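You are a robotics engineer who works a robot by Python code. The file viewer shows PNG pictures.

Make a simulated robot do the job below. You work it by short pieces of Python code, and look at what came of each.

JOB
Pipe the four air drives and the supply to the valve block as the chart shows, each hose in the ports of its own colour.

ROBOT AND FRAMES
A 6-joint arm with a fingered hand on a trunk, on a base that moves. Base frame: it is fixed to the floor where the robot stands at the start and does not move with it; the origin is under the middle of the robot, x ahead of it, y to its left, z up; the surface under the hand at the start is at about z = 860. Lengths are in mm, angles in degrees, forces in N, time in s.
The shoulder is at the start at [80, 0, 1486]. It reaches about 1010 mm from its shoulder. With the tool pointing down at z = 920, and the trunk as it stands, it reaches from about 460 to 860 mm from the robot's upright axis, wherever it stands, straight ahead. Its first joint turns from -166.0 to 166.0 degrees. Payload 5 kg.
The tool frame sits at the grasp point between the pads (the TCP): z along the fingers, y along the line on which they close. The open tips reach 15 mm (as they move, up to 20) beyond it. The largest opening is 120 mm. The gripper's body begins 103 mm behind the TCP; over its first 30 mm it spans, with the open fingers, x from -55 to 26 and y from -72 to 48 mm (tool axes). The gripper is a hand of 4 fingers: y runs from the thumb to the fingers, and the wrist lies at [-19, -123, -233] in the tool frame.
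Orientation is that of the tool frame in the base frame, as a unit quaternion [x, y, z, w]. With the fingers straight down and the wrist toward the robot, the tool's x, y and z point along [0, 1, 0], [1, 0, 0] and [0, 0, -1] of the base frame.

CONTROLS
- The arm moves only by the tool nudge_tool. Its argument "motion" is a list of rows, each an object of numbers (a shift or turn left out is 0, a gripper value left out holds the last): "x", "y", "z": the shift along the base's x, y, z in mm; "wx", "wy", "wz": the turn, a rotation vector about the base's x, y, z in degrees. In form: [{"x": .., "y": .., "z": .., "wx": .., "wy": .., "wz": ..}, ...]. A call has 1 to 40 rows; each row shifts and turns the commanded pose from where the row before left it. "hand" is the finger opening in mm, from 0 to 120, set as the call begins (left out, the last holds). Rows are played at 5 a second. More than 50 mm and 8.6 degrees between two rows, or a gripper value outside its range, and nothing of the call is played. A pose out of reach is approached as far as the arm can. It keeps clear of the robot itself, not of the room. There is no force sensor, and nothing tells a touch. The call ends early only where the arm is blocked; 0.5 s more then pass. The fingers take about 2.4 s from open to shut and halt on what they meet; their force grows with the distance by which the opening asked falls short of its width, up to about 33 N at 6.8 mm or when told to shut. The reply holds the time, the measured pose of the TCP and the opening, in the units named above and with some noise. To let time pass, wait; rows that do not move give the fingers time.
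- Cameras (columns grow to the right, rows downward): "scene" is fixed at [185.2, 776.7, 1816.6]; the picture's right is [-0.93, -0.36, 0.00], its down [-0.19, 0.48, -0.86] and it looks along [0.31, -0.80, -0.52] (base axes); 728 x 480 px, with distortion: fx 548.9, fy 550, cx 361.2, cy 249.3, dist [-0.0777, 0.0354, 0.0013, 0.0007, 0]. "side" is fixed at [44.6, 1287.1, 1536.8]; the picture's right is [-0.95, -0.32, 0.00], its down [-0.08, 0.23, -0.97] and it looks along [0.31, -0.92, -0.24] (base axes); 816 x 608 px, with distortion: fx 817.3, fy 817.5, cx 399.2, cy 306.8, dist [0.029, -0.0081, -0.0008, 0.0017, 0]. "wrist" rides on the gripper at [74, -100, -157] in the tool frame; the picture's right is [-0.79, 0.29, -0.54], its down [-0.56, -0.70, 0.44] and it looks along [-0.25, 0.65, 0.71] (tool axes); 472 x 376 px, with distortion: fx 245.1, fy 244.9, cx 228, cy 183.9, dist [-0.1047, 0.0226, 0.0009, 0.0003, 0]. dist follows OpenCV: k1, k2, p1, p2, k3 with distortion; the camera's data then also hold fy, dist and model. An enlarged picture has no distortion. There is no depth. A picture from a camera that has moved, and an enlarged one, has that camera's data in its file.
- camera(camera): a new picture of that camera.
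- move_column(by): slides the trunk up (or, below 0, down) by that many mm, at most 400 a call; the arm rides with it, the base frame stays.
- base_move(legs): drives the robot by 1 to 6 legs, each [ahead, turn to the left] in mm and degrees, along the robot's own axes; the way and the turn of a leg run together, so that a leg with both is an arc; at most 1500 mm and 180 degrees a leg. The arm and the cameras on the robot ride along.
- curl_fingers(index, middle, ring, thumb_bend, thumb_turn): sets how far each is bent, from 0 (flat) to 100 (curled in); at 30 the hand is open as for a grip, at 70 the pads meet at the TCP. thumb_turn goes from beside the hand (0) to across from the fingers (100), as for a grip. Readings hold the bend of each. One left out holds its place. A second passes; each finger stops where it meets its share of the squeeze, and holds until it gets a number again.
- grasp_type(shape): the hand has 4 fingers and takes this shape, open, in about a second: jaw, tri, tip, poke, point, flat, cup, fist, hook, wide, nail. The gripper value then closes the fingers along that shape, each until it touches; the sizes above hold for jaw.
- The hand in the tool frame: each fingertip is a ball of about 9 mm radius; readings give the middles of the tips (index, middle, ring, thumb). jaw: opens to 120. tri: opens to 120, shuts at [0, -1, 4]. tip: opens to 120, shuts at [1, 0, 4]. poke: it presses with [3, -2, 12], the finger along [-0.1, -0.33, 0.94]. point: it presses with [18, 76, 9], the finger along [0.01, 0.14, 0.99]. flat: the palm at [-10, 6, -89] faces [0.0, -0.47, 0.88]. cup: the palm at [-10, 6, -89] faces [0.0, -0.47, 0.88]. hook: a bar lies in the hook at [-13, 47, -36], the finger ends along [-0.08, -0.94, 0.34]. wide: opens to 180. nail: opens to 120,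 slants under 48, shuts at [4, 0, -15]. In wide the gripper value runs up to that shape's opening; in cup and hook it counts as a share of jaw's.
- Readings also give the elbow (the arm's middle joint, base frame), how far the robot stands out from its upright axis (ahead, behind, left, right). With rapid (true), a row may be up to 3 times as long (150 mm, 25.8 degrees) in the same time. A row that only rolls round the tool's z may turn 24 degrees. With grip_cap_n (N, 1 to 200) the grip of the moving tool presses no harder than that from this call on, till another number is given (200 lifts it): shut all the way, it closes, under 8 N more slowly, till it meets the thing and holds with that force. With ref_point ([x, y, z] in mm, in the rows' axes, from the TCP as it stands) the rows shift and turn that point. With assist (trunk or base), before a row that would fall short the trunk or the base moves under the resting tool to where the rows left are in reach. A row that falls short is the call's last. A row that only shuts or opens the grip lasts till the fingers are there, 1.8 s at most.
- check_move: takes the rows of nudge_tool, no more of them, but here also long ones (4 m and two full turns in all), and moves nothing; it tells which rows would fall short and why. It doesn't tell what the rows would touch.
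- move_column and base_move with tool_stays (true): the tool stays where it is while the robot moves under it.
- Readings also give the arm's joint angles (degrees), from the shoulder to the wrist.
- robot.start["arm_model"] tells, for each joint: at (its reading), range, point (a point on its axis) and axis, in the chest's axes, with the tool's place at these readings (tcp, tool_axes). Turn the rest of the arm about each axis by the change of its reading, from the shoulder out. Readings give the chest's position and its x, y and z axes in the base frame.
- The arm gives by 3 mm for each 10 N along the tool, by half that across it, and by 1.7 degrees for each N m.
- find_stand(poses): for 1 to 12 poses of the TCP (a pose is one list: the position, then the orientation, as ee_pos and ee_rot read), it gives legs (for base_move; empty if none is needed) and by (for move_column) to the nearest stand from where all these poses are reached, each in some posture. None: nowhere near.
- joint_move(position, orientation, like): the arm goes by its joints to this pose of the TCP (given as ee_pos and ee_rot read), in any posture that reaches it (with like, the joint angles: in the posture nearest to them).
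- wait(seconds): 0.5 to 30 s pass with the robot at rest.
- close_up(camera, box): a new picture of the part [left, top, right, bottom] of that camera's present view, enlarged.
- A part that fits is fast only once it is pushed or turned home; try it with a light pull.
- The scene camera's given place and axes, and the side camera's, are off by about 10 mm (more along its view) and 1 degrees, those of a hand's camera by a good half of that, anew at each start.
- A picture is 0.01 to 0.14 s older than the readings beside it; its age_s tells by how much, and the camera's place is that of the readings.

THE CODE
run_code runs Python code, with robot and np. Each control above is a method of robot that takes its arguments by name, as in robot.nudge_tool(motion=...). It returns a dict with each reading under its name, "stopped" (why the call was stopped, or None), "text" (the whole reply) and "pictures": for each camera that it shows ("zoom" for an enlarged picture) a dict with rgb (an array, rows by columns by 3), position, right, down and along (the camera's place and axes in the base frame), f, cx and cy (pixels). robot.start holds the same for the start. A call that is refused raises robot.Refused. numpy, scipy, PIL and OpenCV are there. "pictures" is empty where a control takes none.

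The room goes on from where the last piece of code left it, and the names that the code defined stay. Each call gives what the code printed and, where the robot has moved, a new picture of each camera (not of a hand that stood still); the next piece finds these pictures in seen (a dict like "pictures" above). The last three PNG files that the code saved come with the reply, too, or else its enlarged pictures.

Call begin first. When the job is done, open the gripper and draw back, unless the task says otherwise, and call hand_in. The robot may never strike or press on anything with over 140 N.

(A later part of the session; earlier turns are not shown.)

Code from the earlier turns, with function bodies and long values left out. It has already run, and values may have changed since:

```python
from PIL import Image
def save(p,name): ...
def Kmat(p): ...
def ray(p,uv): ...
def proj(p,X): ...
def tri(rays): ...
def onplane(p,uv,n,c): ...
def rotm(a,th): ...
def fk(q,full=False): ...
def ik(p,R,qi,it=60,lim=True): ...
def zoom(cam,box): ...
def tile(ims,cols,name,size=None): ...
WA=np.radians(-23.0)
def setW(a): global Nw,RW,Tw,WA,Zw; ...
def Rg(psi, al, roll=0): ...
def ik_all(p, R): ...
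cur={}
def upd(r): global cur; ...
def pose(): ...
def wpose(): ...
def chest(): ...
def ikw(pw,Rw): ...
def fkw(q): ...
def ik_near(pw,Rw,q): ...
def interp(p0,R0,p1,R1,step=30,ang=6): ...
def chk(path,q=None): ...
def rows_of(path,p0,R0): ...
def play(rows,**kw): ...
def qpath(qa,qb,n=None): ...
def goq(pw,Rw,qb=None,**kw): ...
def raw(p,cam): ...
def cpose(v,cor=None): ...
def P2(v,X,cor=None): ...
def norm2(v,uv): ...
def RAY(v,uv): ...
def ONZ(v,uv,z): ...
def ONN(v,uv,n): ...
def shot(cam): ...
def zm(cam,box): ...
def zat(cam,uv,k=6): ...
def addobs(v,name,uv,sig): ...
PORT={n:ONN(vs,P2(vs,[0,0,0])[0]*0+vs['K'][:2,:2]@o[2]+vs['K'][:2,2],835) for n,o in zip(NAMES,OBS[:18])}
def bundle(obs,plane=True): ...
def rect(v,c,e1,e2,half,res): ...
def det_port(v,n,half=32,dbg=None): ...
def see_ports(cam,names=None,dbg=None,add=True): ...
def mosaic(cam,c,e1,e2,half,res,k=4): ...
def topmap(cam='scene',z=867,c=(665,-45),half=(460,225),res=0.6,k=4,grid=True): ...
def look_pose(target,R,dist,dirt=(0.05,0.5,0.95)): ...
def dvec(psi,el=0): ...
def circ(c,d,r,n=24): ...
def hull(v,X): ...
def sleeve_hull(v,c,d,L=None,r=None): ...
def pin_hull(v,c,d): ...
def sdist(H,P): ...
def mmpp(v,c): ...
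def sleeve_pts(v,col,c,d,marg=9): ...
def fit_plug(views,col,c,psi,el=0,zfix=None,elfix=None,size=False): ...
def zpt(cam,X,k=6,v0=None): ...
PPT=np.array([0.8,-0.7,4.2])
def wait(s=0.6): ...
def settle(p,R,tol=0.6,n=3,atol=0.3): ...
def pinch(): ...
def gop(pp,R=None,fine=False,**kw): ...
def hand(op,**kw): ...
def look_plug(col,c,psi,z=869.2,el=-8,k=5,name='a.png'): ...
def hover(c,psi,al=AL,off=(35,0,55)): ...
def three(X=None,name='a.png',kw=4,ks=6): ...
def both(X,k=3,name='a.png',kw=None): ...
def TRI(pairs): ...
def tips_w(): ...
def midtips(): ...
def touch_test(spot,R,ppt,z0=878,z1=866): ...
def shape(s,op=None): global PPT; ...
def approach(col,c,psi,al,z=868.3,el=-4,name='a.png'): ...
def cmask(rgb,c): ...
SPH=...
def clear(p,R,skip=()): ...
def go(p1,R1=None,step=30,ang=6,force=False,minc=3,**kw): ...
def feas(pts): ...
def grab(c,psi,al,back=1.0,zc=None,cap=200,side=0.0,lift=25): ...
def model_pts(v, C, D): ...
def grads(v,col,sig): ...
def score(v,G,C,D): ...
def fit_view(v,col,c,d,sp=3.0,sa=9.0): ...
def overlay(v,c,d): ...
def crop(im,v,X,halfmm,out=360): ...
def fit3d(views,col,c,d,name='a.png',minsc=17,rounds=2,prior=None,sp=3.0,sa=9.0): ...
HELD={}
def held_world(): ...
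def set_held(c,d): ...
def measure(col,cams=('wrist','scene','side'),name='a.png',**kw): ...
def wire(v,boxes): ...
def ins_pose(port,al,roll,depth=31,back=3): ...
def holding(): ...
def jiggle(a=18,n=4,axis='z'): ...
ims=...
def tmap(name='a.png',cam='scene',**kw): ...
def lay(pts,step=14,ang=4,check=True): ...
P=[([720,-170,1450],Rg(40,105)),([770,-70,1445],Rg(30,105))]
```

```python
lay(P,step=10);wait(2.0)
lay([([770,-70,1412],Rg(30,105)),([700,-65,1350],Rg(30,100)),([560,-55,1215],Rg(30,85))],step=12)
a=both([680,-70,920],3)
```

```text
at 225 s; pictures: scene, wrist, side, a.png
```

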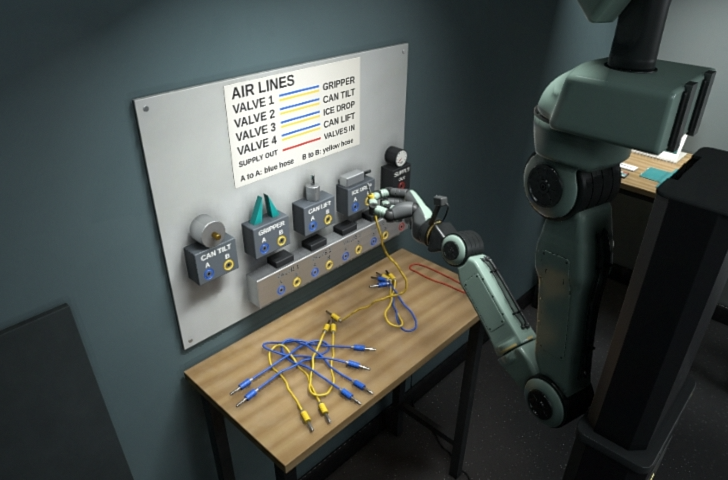

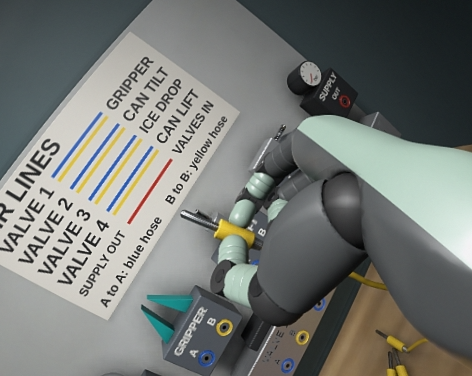

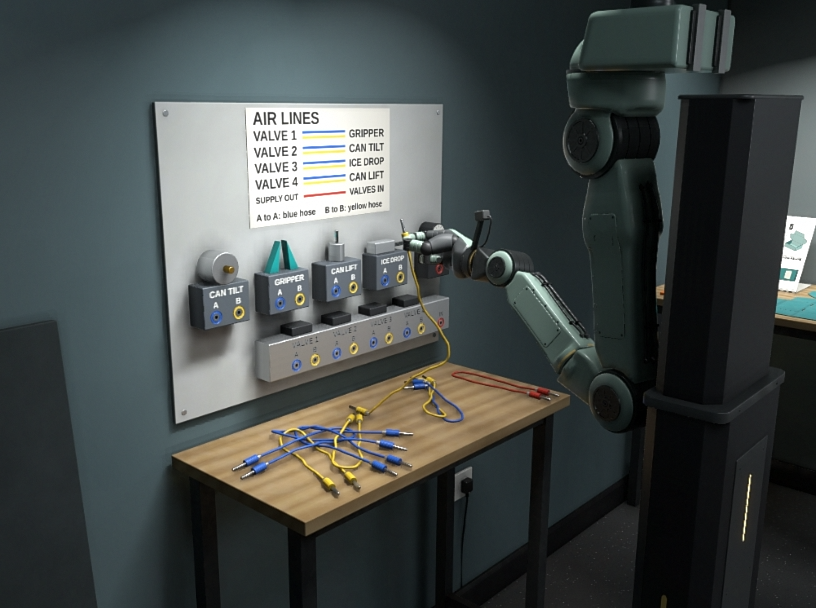

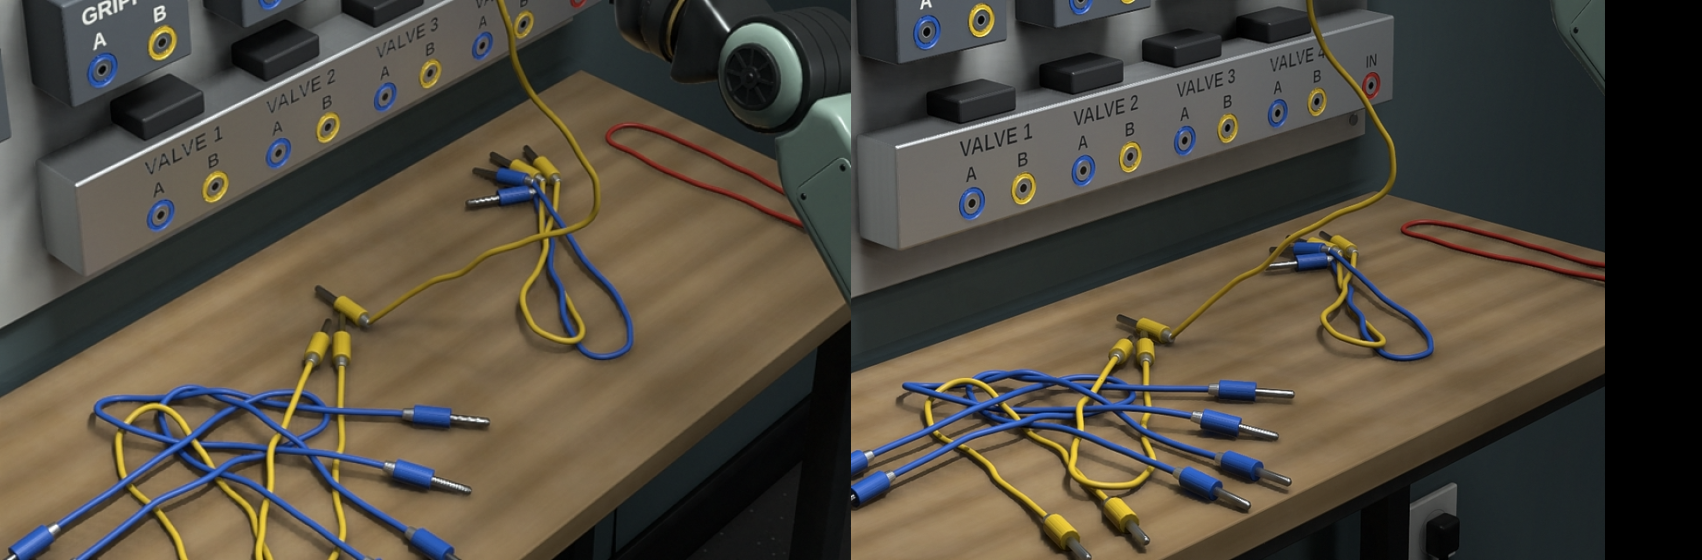

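```python
lay([([600,-40,1100],Rg(30,65)),([620,-50,1020],Rg(30,50))],step=12);wait(0.5)
a=both([640,-90,920],3)
```

```text
at 226 s; pictures: scene, wrist, side, a.png
```

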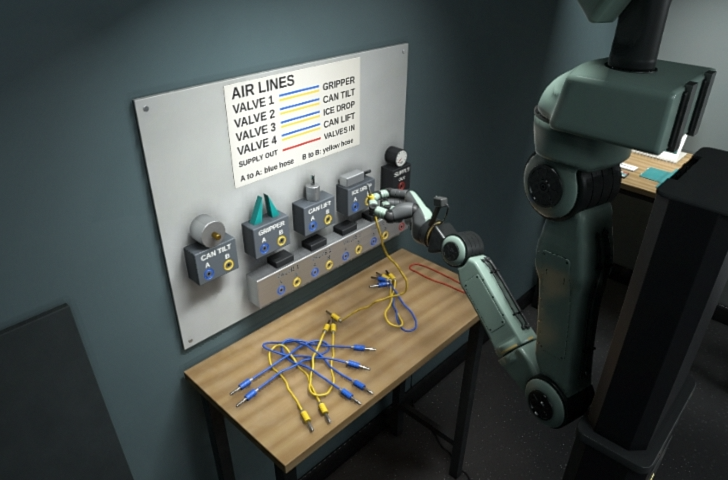

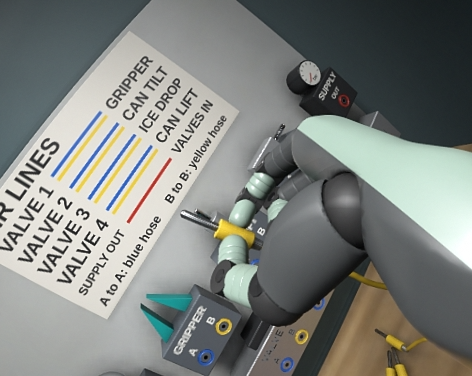

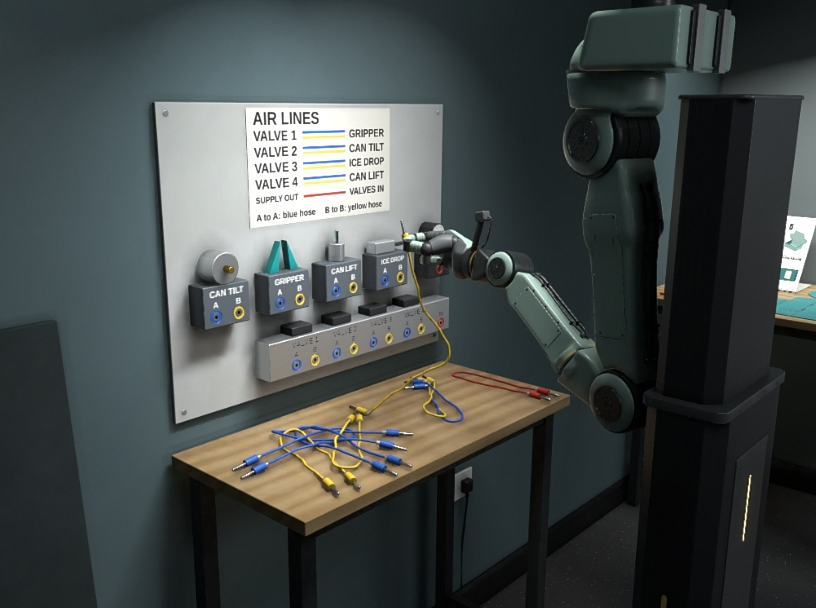

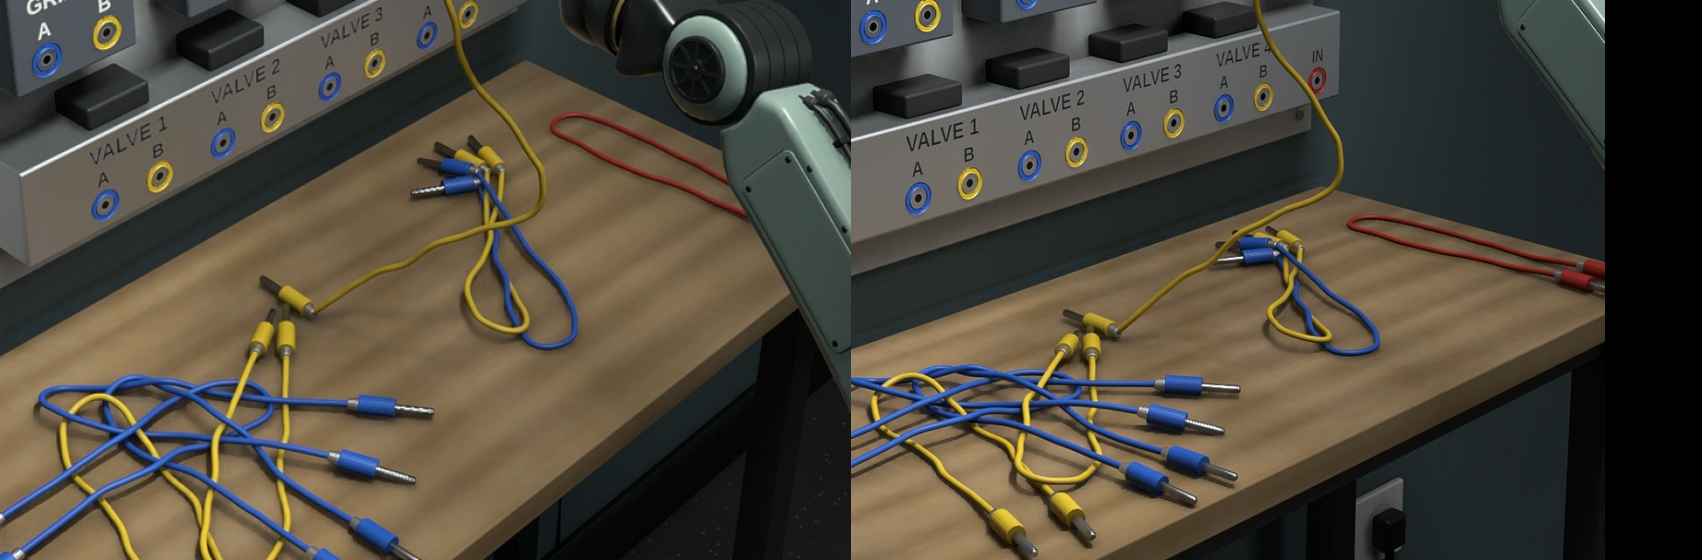

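```python
print(pinch(),cur['joint angles'])
p0,R0=wpose()
rows=rows_of(interp(p0,R0,np.array([600,-40,1100])-Rg(30,65)@PPT,Rg(30,65),12,4),p0,R0)
print(robot.check_move(motion=rows)['text'])
```

```text
[ 618.612  -60.077 1268.942] [16.2, -16.2, 0.0, 139.8, 16.2, -33.5, 77.2]
would fall short: row 1, 2, 3, 4, 5, 6, 7, 8, 9, 10, 11, 12, 13, 14, 15 (row 1: the arm would meet the robot's body; short by 10.0 mm and 2.0 degrees; the last pose is in reach with the trunk moved by -100.0 mm; with assist the robot looks for a place from which the rows are in reach)
fingertips at the last pose, as now bent (base frame): [[535.0, -288.0, 1101.0], [477.0, -281.0, 1109.0], [460.0, -281.0, 1092.0], [529.0, -261.0, 1100.0]]
at 226 s; pictures: scene, wrist, side
```

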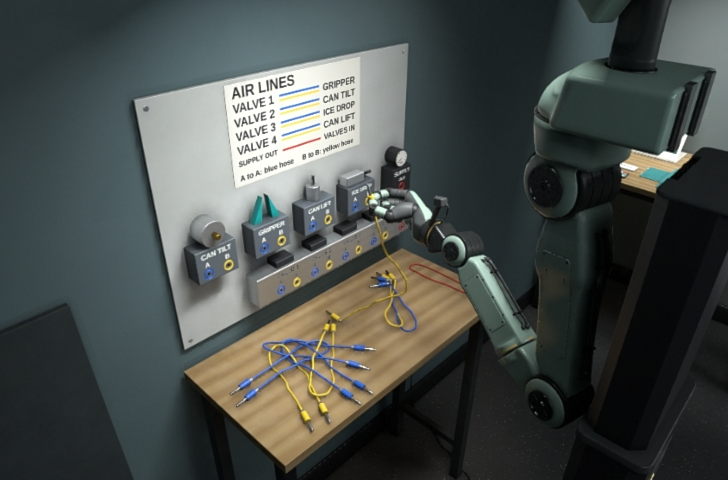

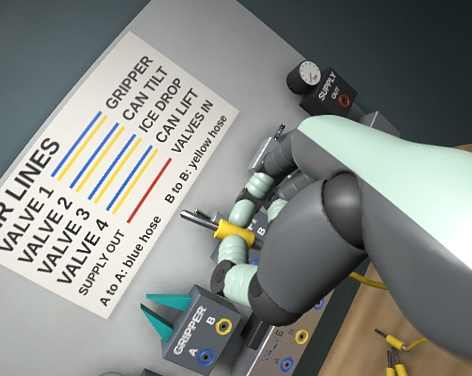

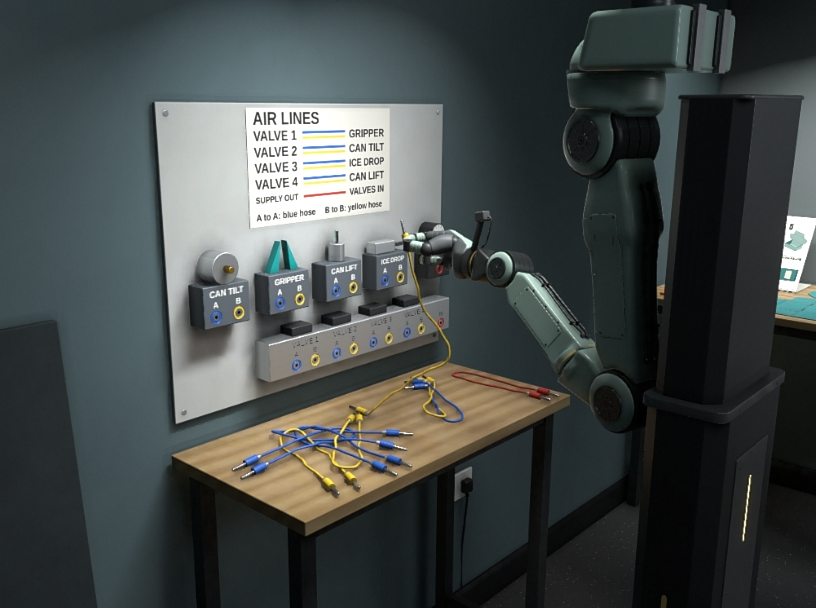

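```python
def play(rows,**kw):
    if len(rows)<=40 and max(sum(abs(x) for x in r.values()) for r in rows)>4:
        t=robot.check_move(motion=rows)['text']
        if 'fall short' in t.split('\n')[0] and t.startswith('would'): raise Exception(t.split('\n')[0][-260:])
    for i in range(0,len(rows),40):
        r=upd(robot.nudge_tool(motion=rows[i:i+40],**kw))
        bad=[l for l in r['text'].split('\n') if 'short' in l or 'block' in l]
        if bad or r.get('stopped'): print('NOTE',bad,r.get('stopped'));r['stopped']=r.get('stopped') or 'short';return r
    return r
_ikn=ik_near
def ik_near(pw,Rw,q):
    qq,m=_ikn(pw,Rw,q)
    if qq is not None: m=min(m,qq[1]+18)
    return qq,m
P=[([660,-55,1220],Rg(30,75)),([660,-50,1100],Rg(30,55)),([660,-60,1020],Rg(30,40))]
feas(P);lay(P,step=12);wait(0.5)
a=both([640,-90,920],3)
```

```text
[ 660  -55 1220] margin 4 jump 6 [ 13.  -9.   0. 136.   6. -50.  76.] (134.8, 'iPIP', 'lift')
[ 660  -50 1100] margin 8 jump 2 [  8. -10.   0. 128.  -5. -56.  72.] (127.2, 'iPIP', 'lift')
[ 660  -60 1020] margin 9 jump 3 [  6.  -7.   0. 120. -12. -62.  69.] (123.1, 'iPIP', 'valve')
at 232 s; pictures: scene, wrist, side, a.png
```

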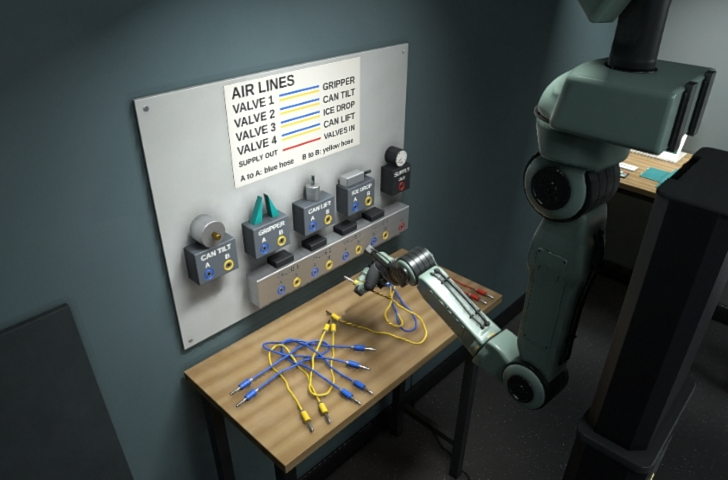

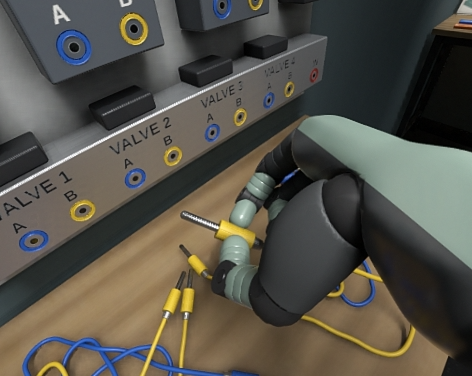

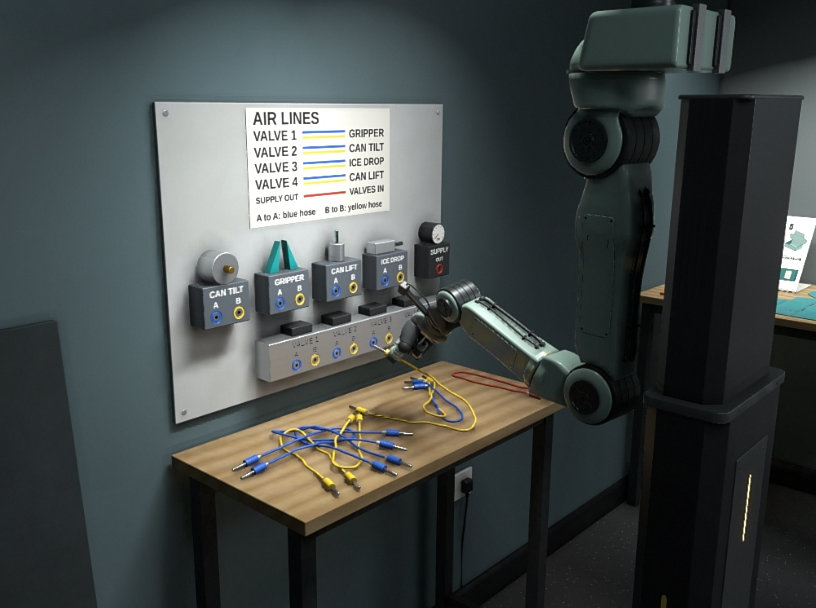

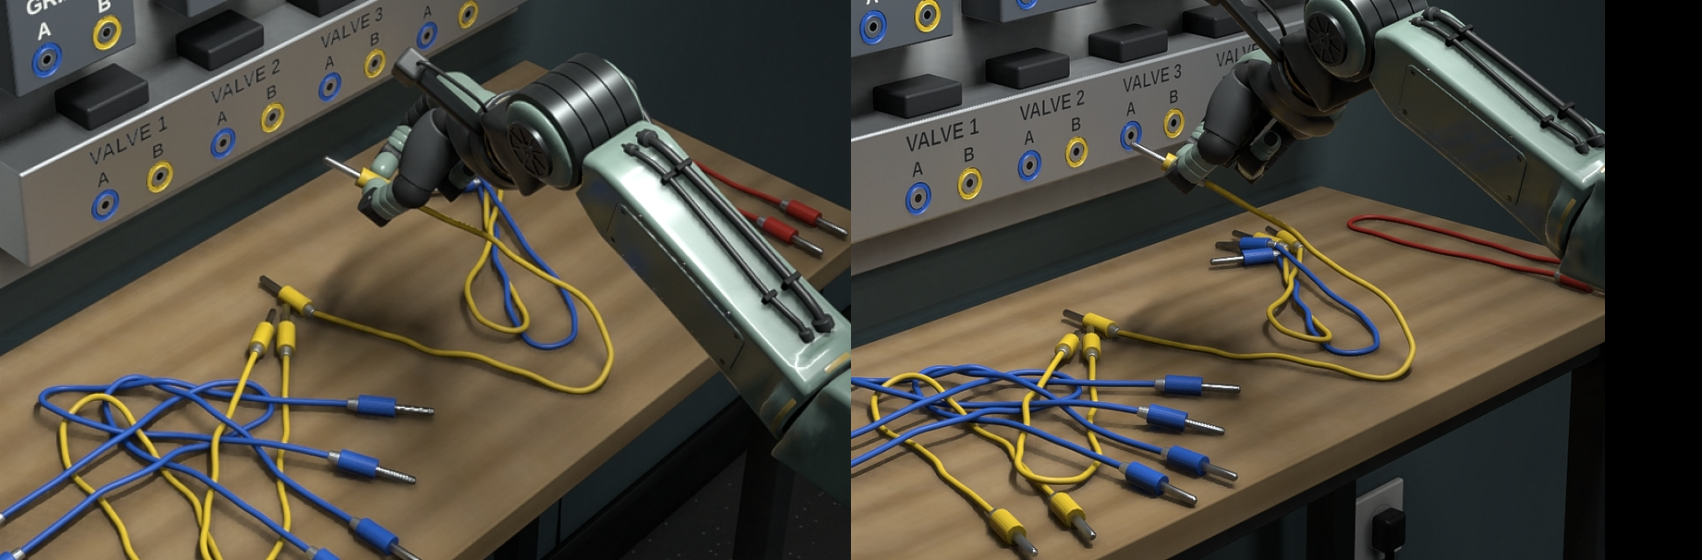

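```python
P=[([720,-95,940],Rg(0,22)),([738,-128,885],Rg(-35,17))]
feas(P);lay(P,step=12,ang=4)
def release(op=26,up=45):
    hand(op,grip_cap_n=200);play([dict(z=up/4)]*4+[{}])
gop([738,-128,872],step=5,fine=True)
release()
gop([600,-200,1050],Rg(0,20))
r=upd(robot.move_column(by=65));print(cur['chest position'],cur['trunk travel left (down, up)'])
```

```text
[720 -95 940] margin 13 jump 7 [ -3.  13.   0.  89. -38. -84.  98.] (68.0, 'cam-1-11', 'lift')
[ 738 -128  885] margin 21 jump 10 [ -2.  34.   0.  48. -39. -94. 134.] (-7.0, 'cam-1-11', 'valve')
Traceback (most recent call last):
  File "code44", line 3, in <module>
    feas(P);lay(P,step=12,ang=4)
            ~~~^^^^^^^^^^^^^^^^^
  File "code39", line 7, in lay
    if mm<0.2 or jm>25 or cl[0]<min(3,clear(p0,R0)[0]-1): raise Exception('lay infeasible %s %s %s'%(mm,jm,cl))
                                                          ^^^^^^^^^^^^^^^^^^^^^^^^^^^^^^^^^^^^^^^^^^^^^^^^^^^^^
Exception: lay infeasible 12.177352537920902 6.616365344396655 (-7.0, 'cam-1-11', 'valve')
at 232 s; pictures: none, as the robot has not moved
```

```python
P=[([730,-105,940],Rg(40,22)),([762,-140,888],Rg(45,17))]
feas(P);lay(P,step=12,ang=4)
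def release(op=26,up=45):
    hand(op,grip_cap_n=200);play([dict(z=up/4)]*4+[{}])
gop([762,-140,872],step=5,fine=True)
hand(26,grip_cap_n=200);gop([745,-140,905],step=8)
gop([620,-200,1030],Rg(30,20))
r=upd(robot.move_column(by=65));print(cur['chest position'],cur['trunk travel left (down, up)'])
gop([560,-330,1100],Rg(30,20))
tmap(res=0.7)
```

```text
[ 730 -105  940] margin 14 jump 7 [ 11.   8.   0.  96. -10. -63.  48.] (38.3, 'iPIP', 'valve')
[ 762 -140  888] margin 28 jump 6 [ 14.  14.   0.  80.  -8. -55.  39.] (22.7, 'iMCP', 'valve')
opening 27.0 [3.9, 22.4, -15.3] [3.0, -22.9, -17.2]
[62.9, -28.3, 1551.8] [-830.0, 10.0]
at 245 s; pictures: scene, wrist, side, a.png
```

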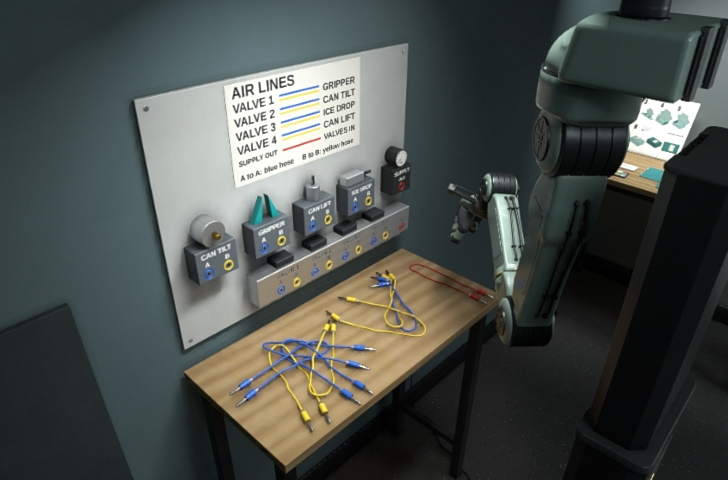

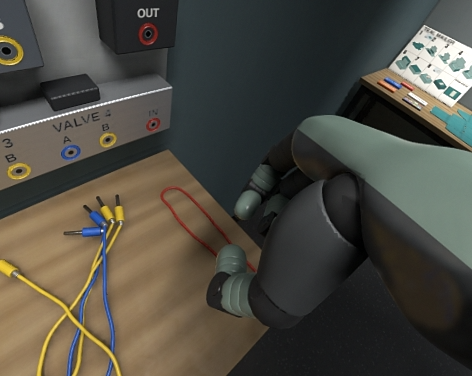

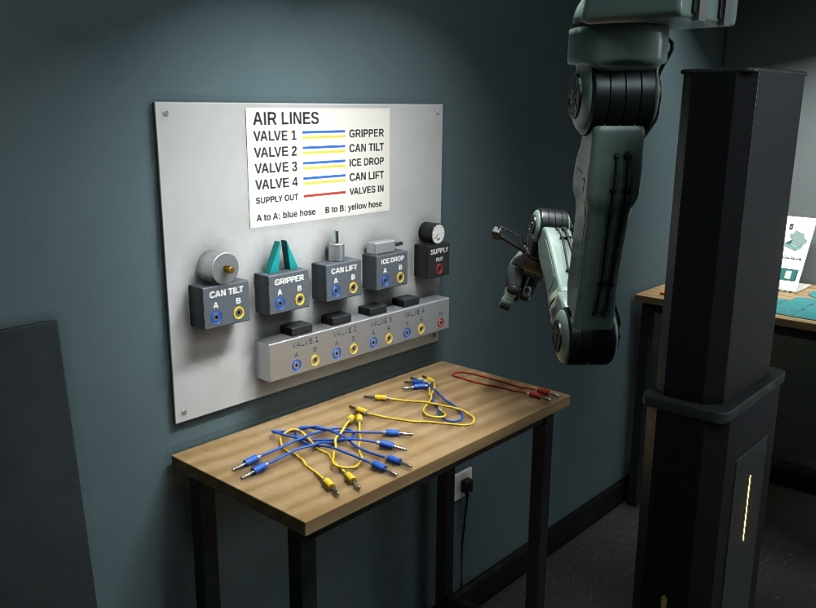

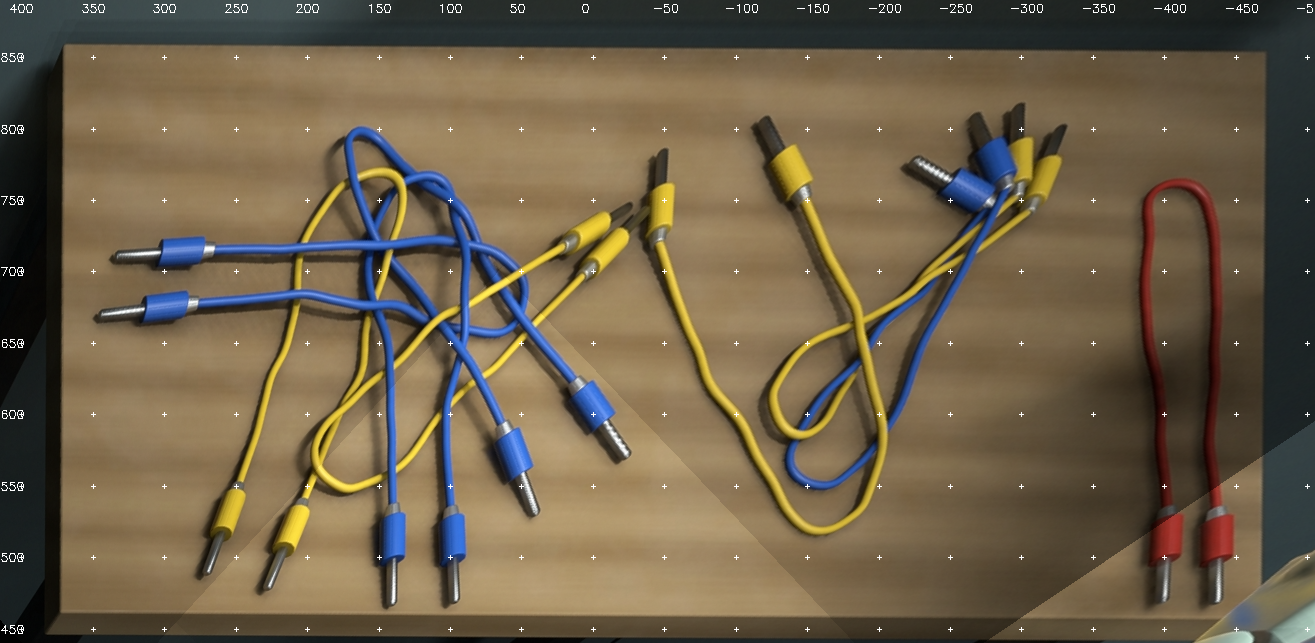

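```python
def base_w():
    x,y,h=cur['robot x, y, heading'];b=RW.T@np.array([x,y,0]);return b[0],b[1],h-np.degrees(WA)
def drive_to(n,t):
    n0,t0,h0=base_w();nb=min(n0,n,-10);s=np.sign(t-t0)
    legs=[]
    if n0-nb>5: legs.append([float(nb-n0),0])
    legs+=[[0,float(90*s-h0)],[float(abs(t-t0)),0],[0,float(-90*s)]]
    if n-nb>5: legs.append([float(n-nb),0])
    r=upd(robot.base_move(legs=legs));print('base',np.round(base_w(),1),[l for l in r['text'].split('\n') if 'bump' in l or 'stands out' in l])
print(base_w())
gop([580,-100,1100],Rg(30,20))
drive_to(50,-370)
print(pinch())
```

```text
(np.float64(65.21049144418186), np.float64(1.2813296251493662), np.float64(0.45904723995466057))
base [  45.1 -365.2   -0.3] ['stands out: [547.0, 296.0, 338.0, 338.0]']
[ 555.969 -469.671 1101.944]
at 260 s; pictures: scene, wrist, side
```

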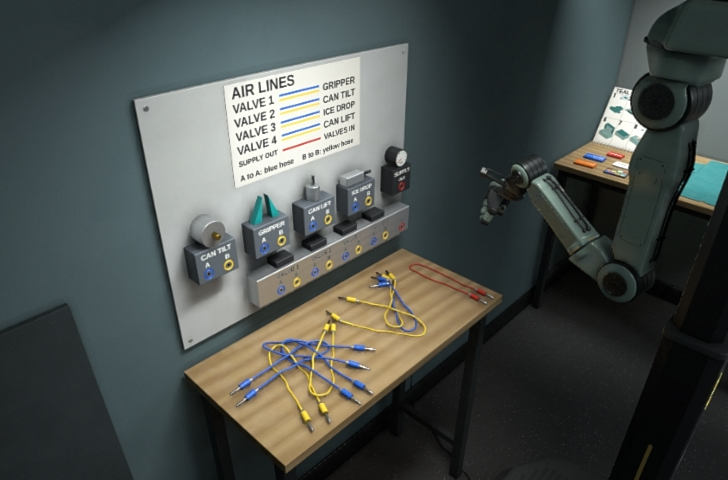

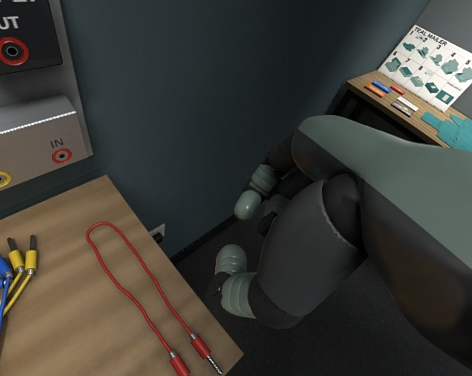

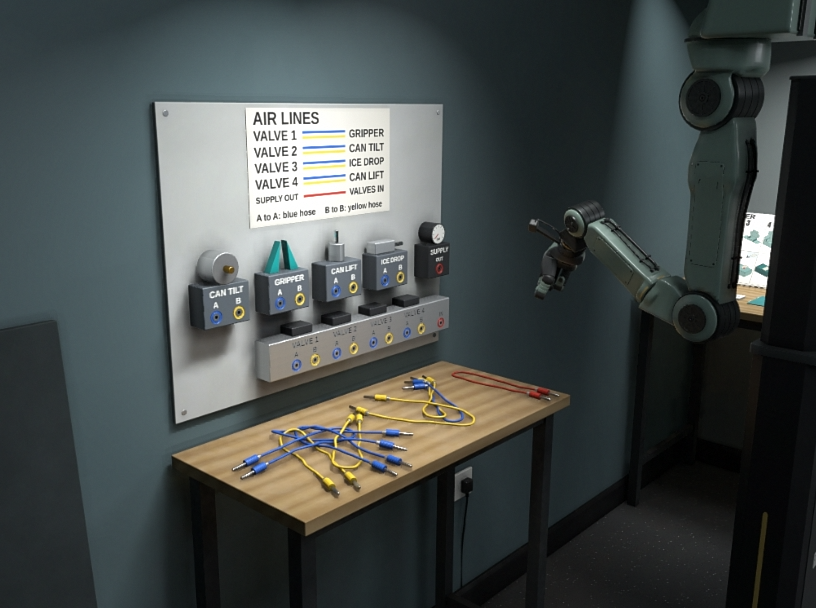

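```python
def port_err(names=None):
    o=see_ports('wrist',names,add=False)
    for k,d in o.items(): print(k,(d[1]-PORT[k]).round(1),end='; ')
    print();return o
gop([660,-330,1010],Rg(50,24));wait(0.8);port_err()
gop([720,-380,990],Rg(0,28,-24));wait(0.8);port_err()
shape('tip',24)
feas([([560,-400,960],Rg(90,10)),([543,-402,915],Rg(180,10)),([512,-402,872],Rg(180,10)),([520,-380,890],Rg(150,10)),([560,-320,880],Rg(90,10))])
```

```text
V3A [ 0.   2.4 -1. ]; V3B [ 0.   2.5 -1.4]; V4A [ 0.   2.2 -1.5]; V4B [ 0.   2.2 -1.6]; IN [ 0.   1.8 -1.9]; 
V4A [ 0.  -0.2 -0.6]; V4B [ 0.  -0.9 -0.6]; IN [ 0.  -2.2 -0.6]; 
opening 22.4 [0.5, 21.2, 4.5] [0.0, -22.2, 4.5]
[ 560 -400  960] margin 9 jump 11 [ 17.  -7.   0. 112.  19. -71. -14.] (92.9, 'iPIP', 'valve')
[ 543 -402  915] margin 5 jump 8 [  18.   18.    0.   73.   34. -110.  -98.] (86.1, 'rPIP', 'table')
[ 512 -402  872] margin 7 jump 2 [  19.   14.    0.   71.   33. -106. -103.] (43.1, 'rPIP', 'table')
[ 520 -380  890] margin 11 jump 5 [ 21.   5.   0.  87.  38. -94. -76.] (46.7, 'rPIP', 'table')
[ 560 -320  880] margin 9 jump 10 [  3.  -9.   0. 100.  12. -55.  -3.] (51.1, 'rPIP', 'table')
at 270 s; pictures: scene, wrist, side, 658_zoom.png, 659_zoom.png, 660_zoom.png
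```

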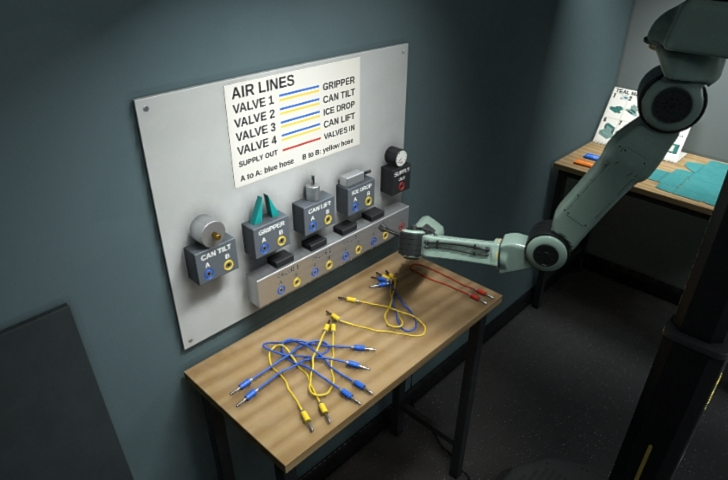

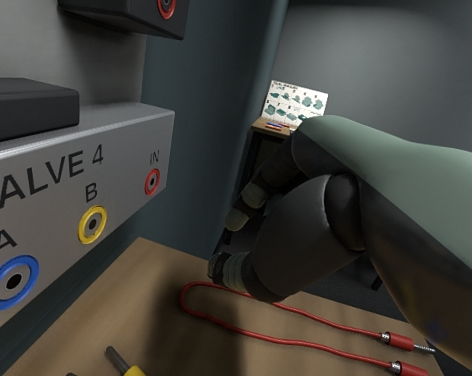

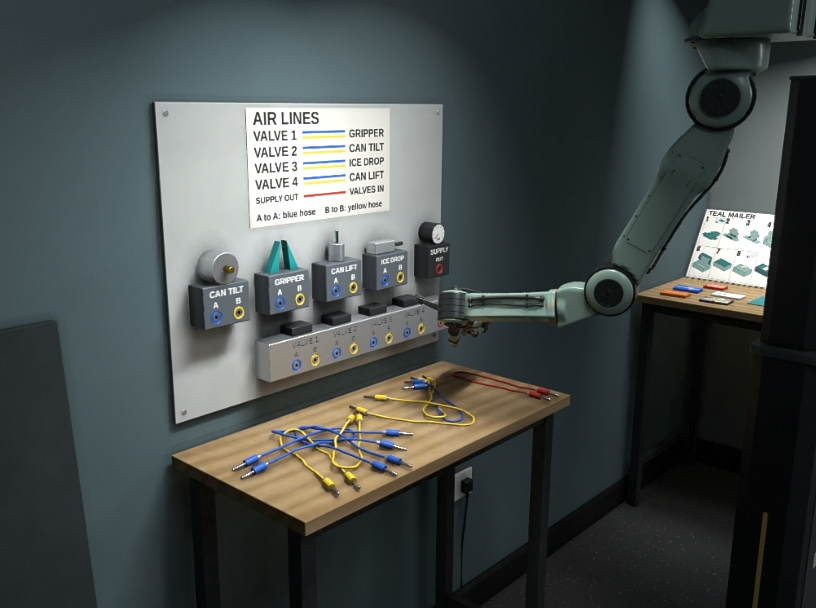

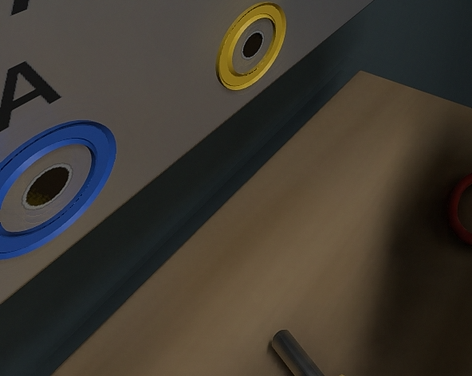

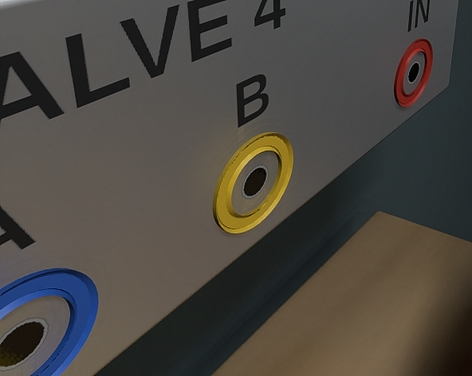

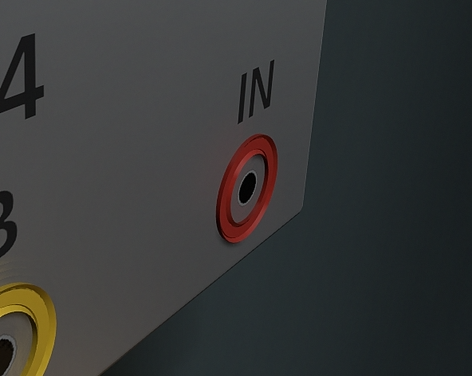

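```python
SPH.update({'iPIP':((6,56,-50),10),'tMCP':((2,-58,-60),13)})
gop([660,-380,990],Rg(20,20));gop([560,-400,960],Rg(90,10))
c,psi=approach('r',[512,-402],180,10)
```

```text
plug [ 510.3 -402.8  868.3  174.9   -4. ] err 0.09
at 279 s; pictures: scene, wrist, side, a.png
```

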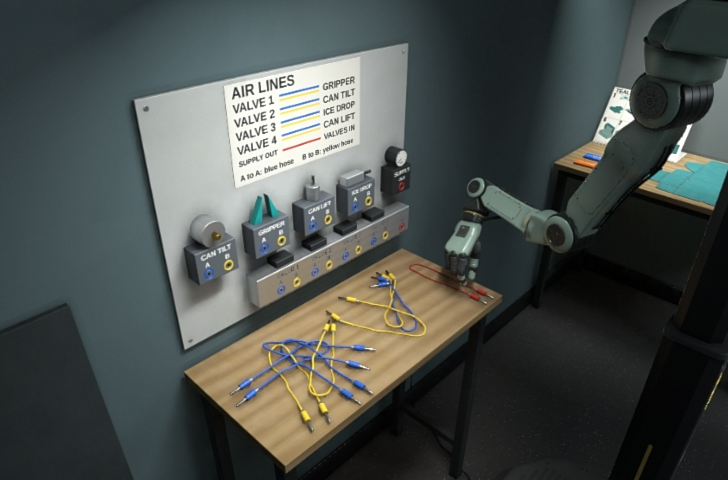

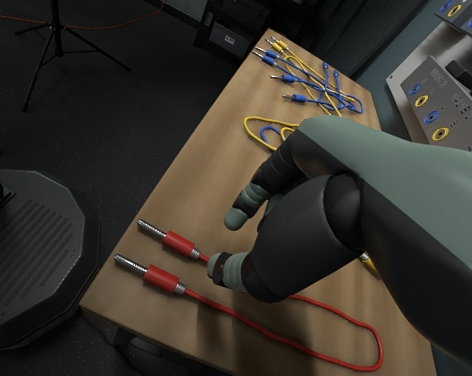

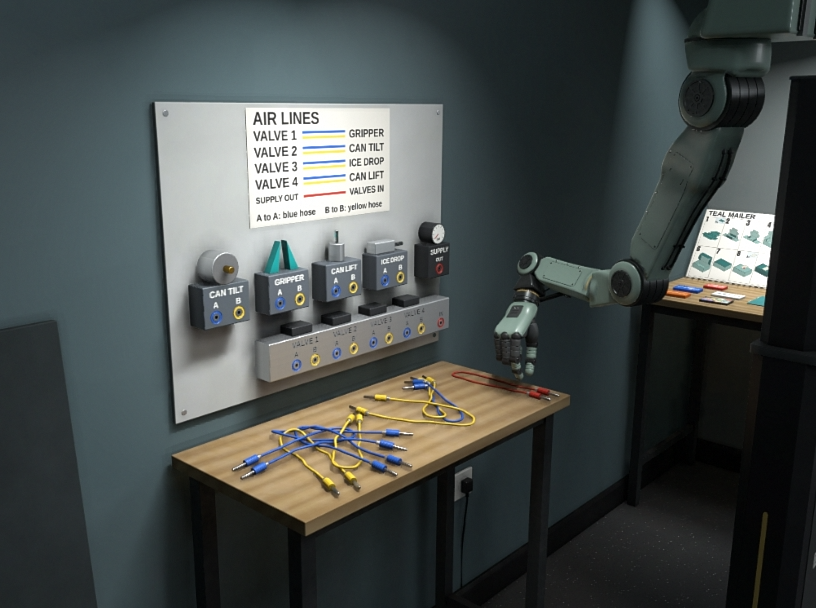

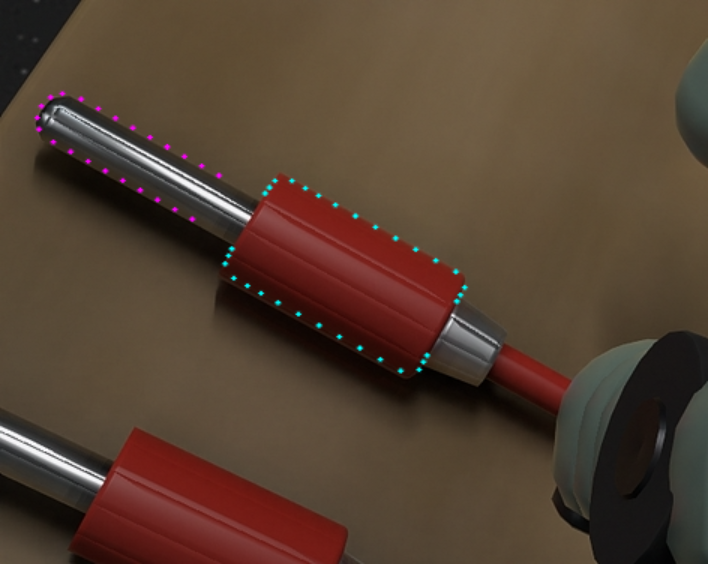

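```python
def look_plug(col,c,psi,z=867.6,el=-1.5,k=5,name='a.png'):
    wait(0.8);v=zpt('wrist',[c[0],c[1],z],k)
    x,e=fit_plug([v],col,[c[0],c[1],z],psi,el,zfix=z,elfix=el);print('plug',x[:5].round(1),'err',round(e,2))
    if name: Image.fromarray(overlay(v,x[:3],dvec(x[3],x[4]))).save(name)
    assert e<0.8 and np.linalg.norm(x[:2]-np.array(c[:2]))<12,'doubtful fit'
    return x[:3],x[3]
def approach(col,c,psi,al,z=867.6,el=-1.5,name='a.png',up=45):
    c=np.array([c[0],c[1],z],float);R=Rg(psi,al)
    gop(c-32*dvec(psi)+[0,0,up],R)
    return look_plug(col,c,psi,z=z,el=el,name=name)
def shift(pts,op=26,z=880):
    # carry the pinched plug low over the table and set it down
    al=np.degrees(np.arcsin(wpose()[1][2,0]))
    lay([([n,t,z],Rg(ps,al)) for n,t,ps in pts],step=10,ang=4);print('carry',cur['opening'])
    n,t,ps=pts[-1];gop([n,t,873.5 if cur['shape']=='tip' else 871.5],step=4);hand(op,grip_cap_n=200);play([dict(z=10)]*4+[{}])
c,psi=look_plug('r',c,178,name=None)
grab(c,psi,10,back=1,cap=12,side=-1.5,lift=10)
if holding(): shift([(535,-322,135)])
a=both([600,-380,880],4)
```

```text
plug [ 510.  -402.6  867.6  176.3   -1.5] err 0.1
down [ 1.3 -0.6  0.3]
closed 7.0 [2.0, 13.3, 5.3] [-0.1, -12.7, 3.4]
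lifted 7.0 [2.0, 13.3, 5.3] [-0.1, -12.7, 3.4]
carry 7.0
opening 28.5 [0.8, 21.4, 4.8] [-0.1, -23.3, 2.8]
at 294 s; pictures: scene, wrist, side, a.png
```

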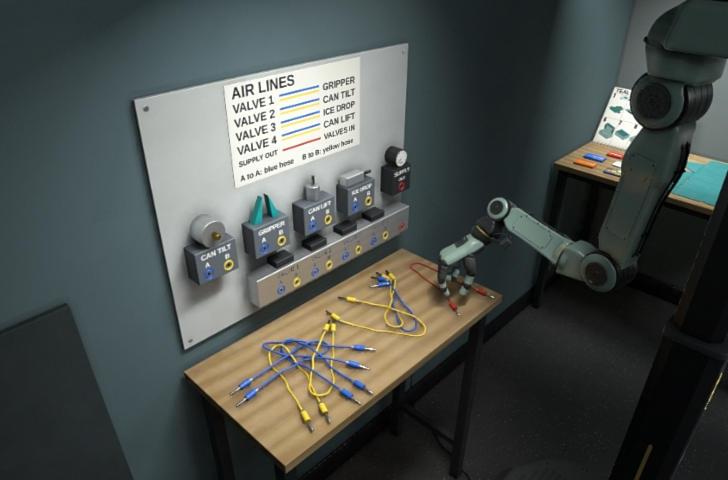

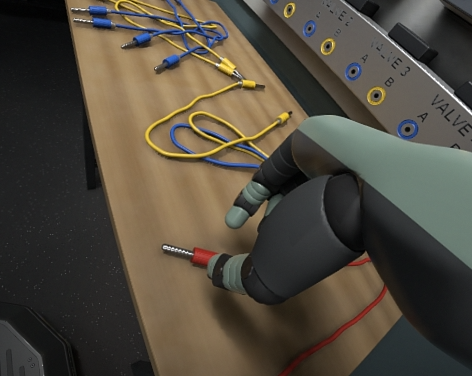

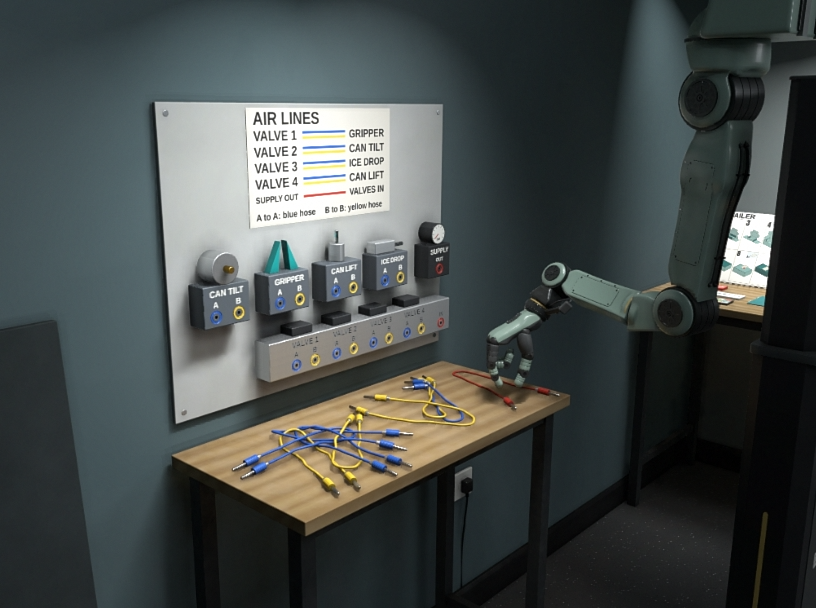

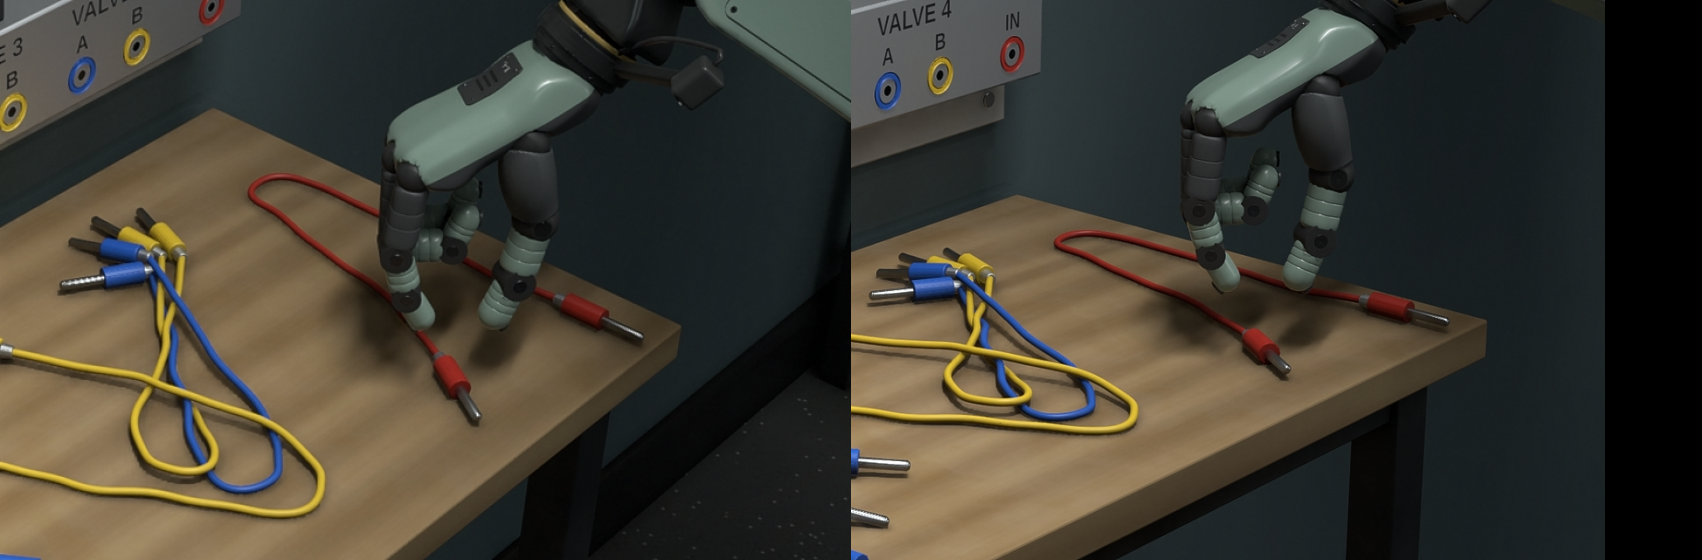

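```python
gop([540,-380,940],Rg(150,20));shape('nail',26)
feas([([543,-436,912],Rg(178,25)),([511,-436,870],Rg(178,25))])
c,psi=approach('r',[511,-436],180,25,name=None)
grab(c,psi,25,back=3,lift=24)
def init_held(al,back=3):
    a=np.radians(al);d=np.array([np.cos(a),0,np.sin(a)]);HELD.update(c=PPT+back*d+3*np.array([-np.sin(a),0,np.cos(a)])+[0,-1,0],d=d)
init_held(23)
c,d,vv=measure('r')
```

```text
opening 26.6 [4.0, 22.4, -15.1] [2.6, -23.2, -16.4]
[ 543 -436  912] margin 6 jump 9 [  20.   31.    0.   45.   29. -109.  -99.] (50.6, 'rPIP', 'table')
[ 511 -436  870] margin 8 jump 2 [  22.   28.    0.   43.   28. -104. -103.] (8.6, 'rPIP', 'table')
plug [ 510.2 -439.   867.6  179.7   -1.4] err 0.17
down [ 0.2 -0.7  0.2]
closed 7.7 [5.7, 11.7, -15.0] [2.4, -16.1, -17.5]
lifted 7.1 [5.7, 11.7, -15.0] [2.4, -16.1, -17.5]
[('wrist', 31, 0.47), ('scene', 26, 1.54), ('side', 25, 0.92)]
in hand: off [ 0.1 -2.6  5.1] alpha 21.8 yaw -1.1
at 311 s; pictures: scene, wrist, side, a.png
```

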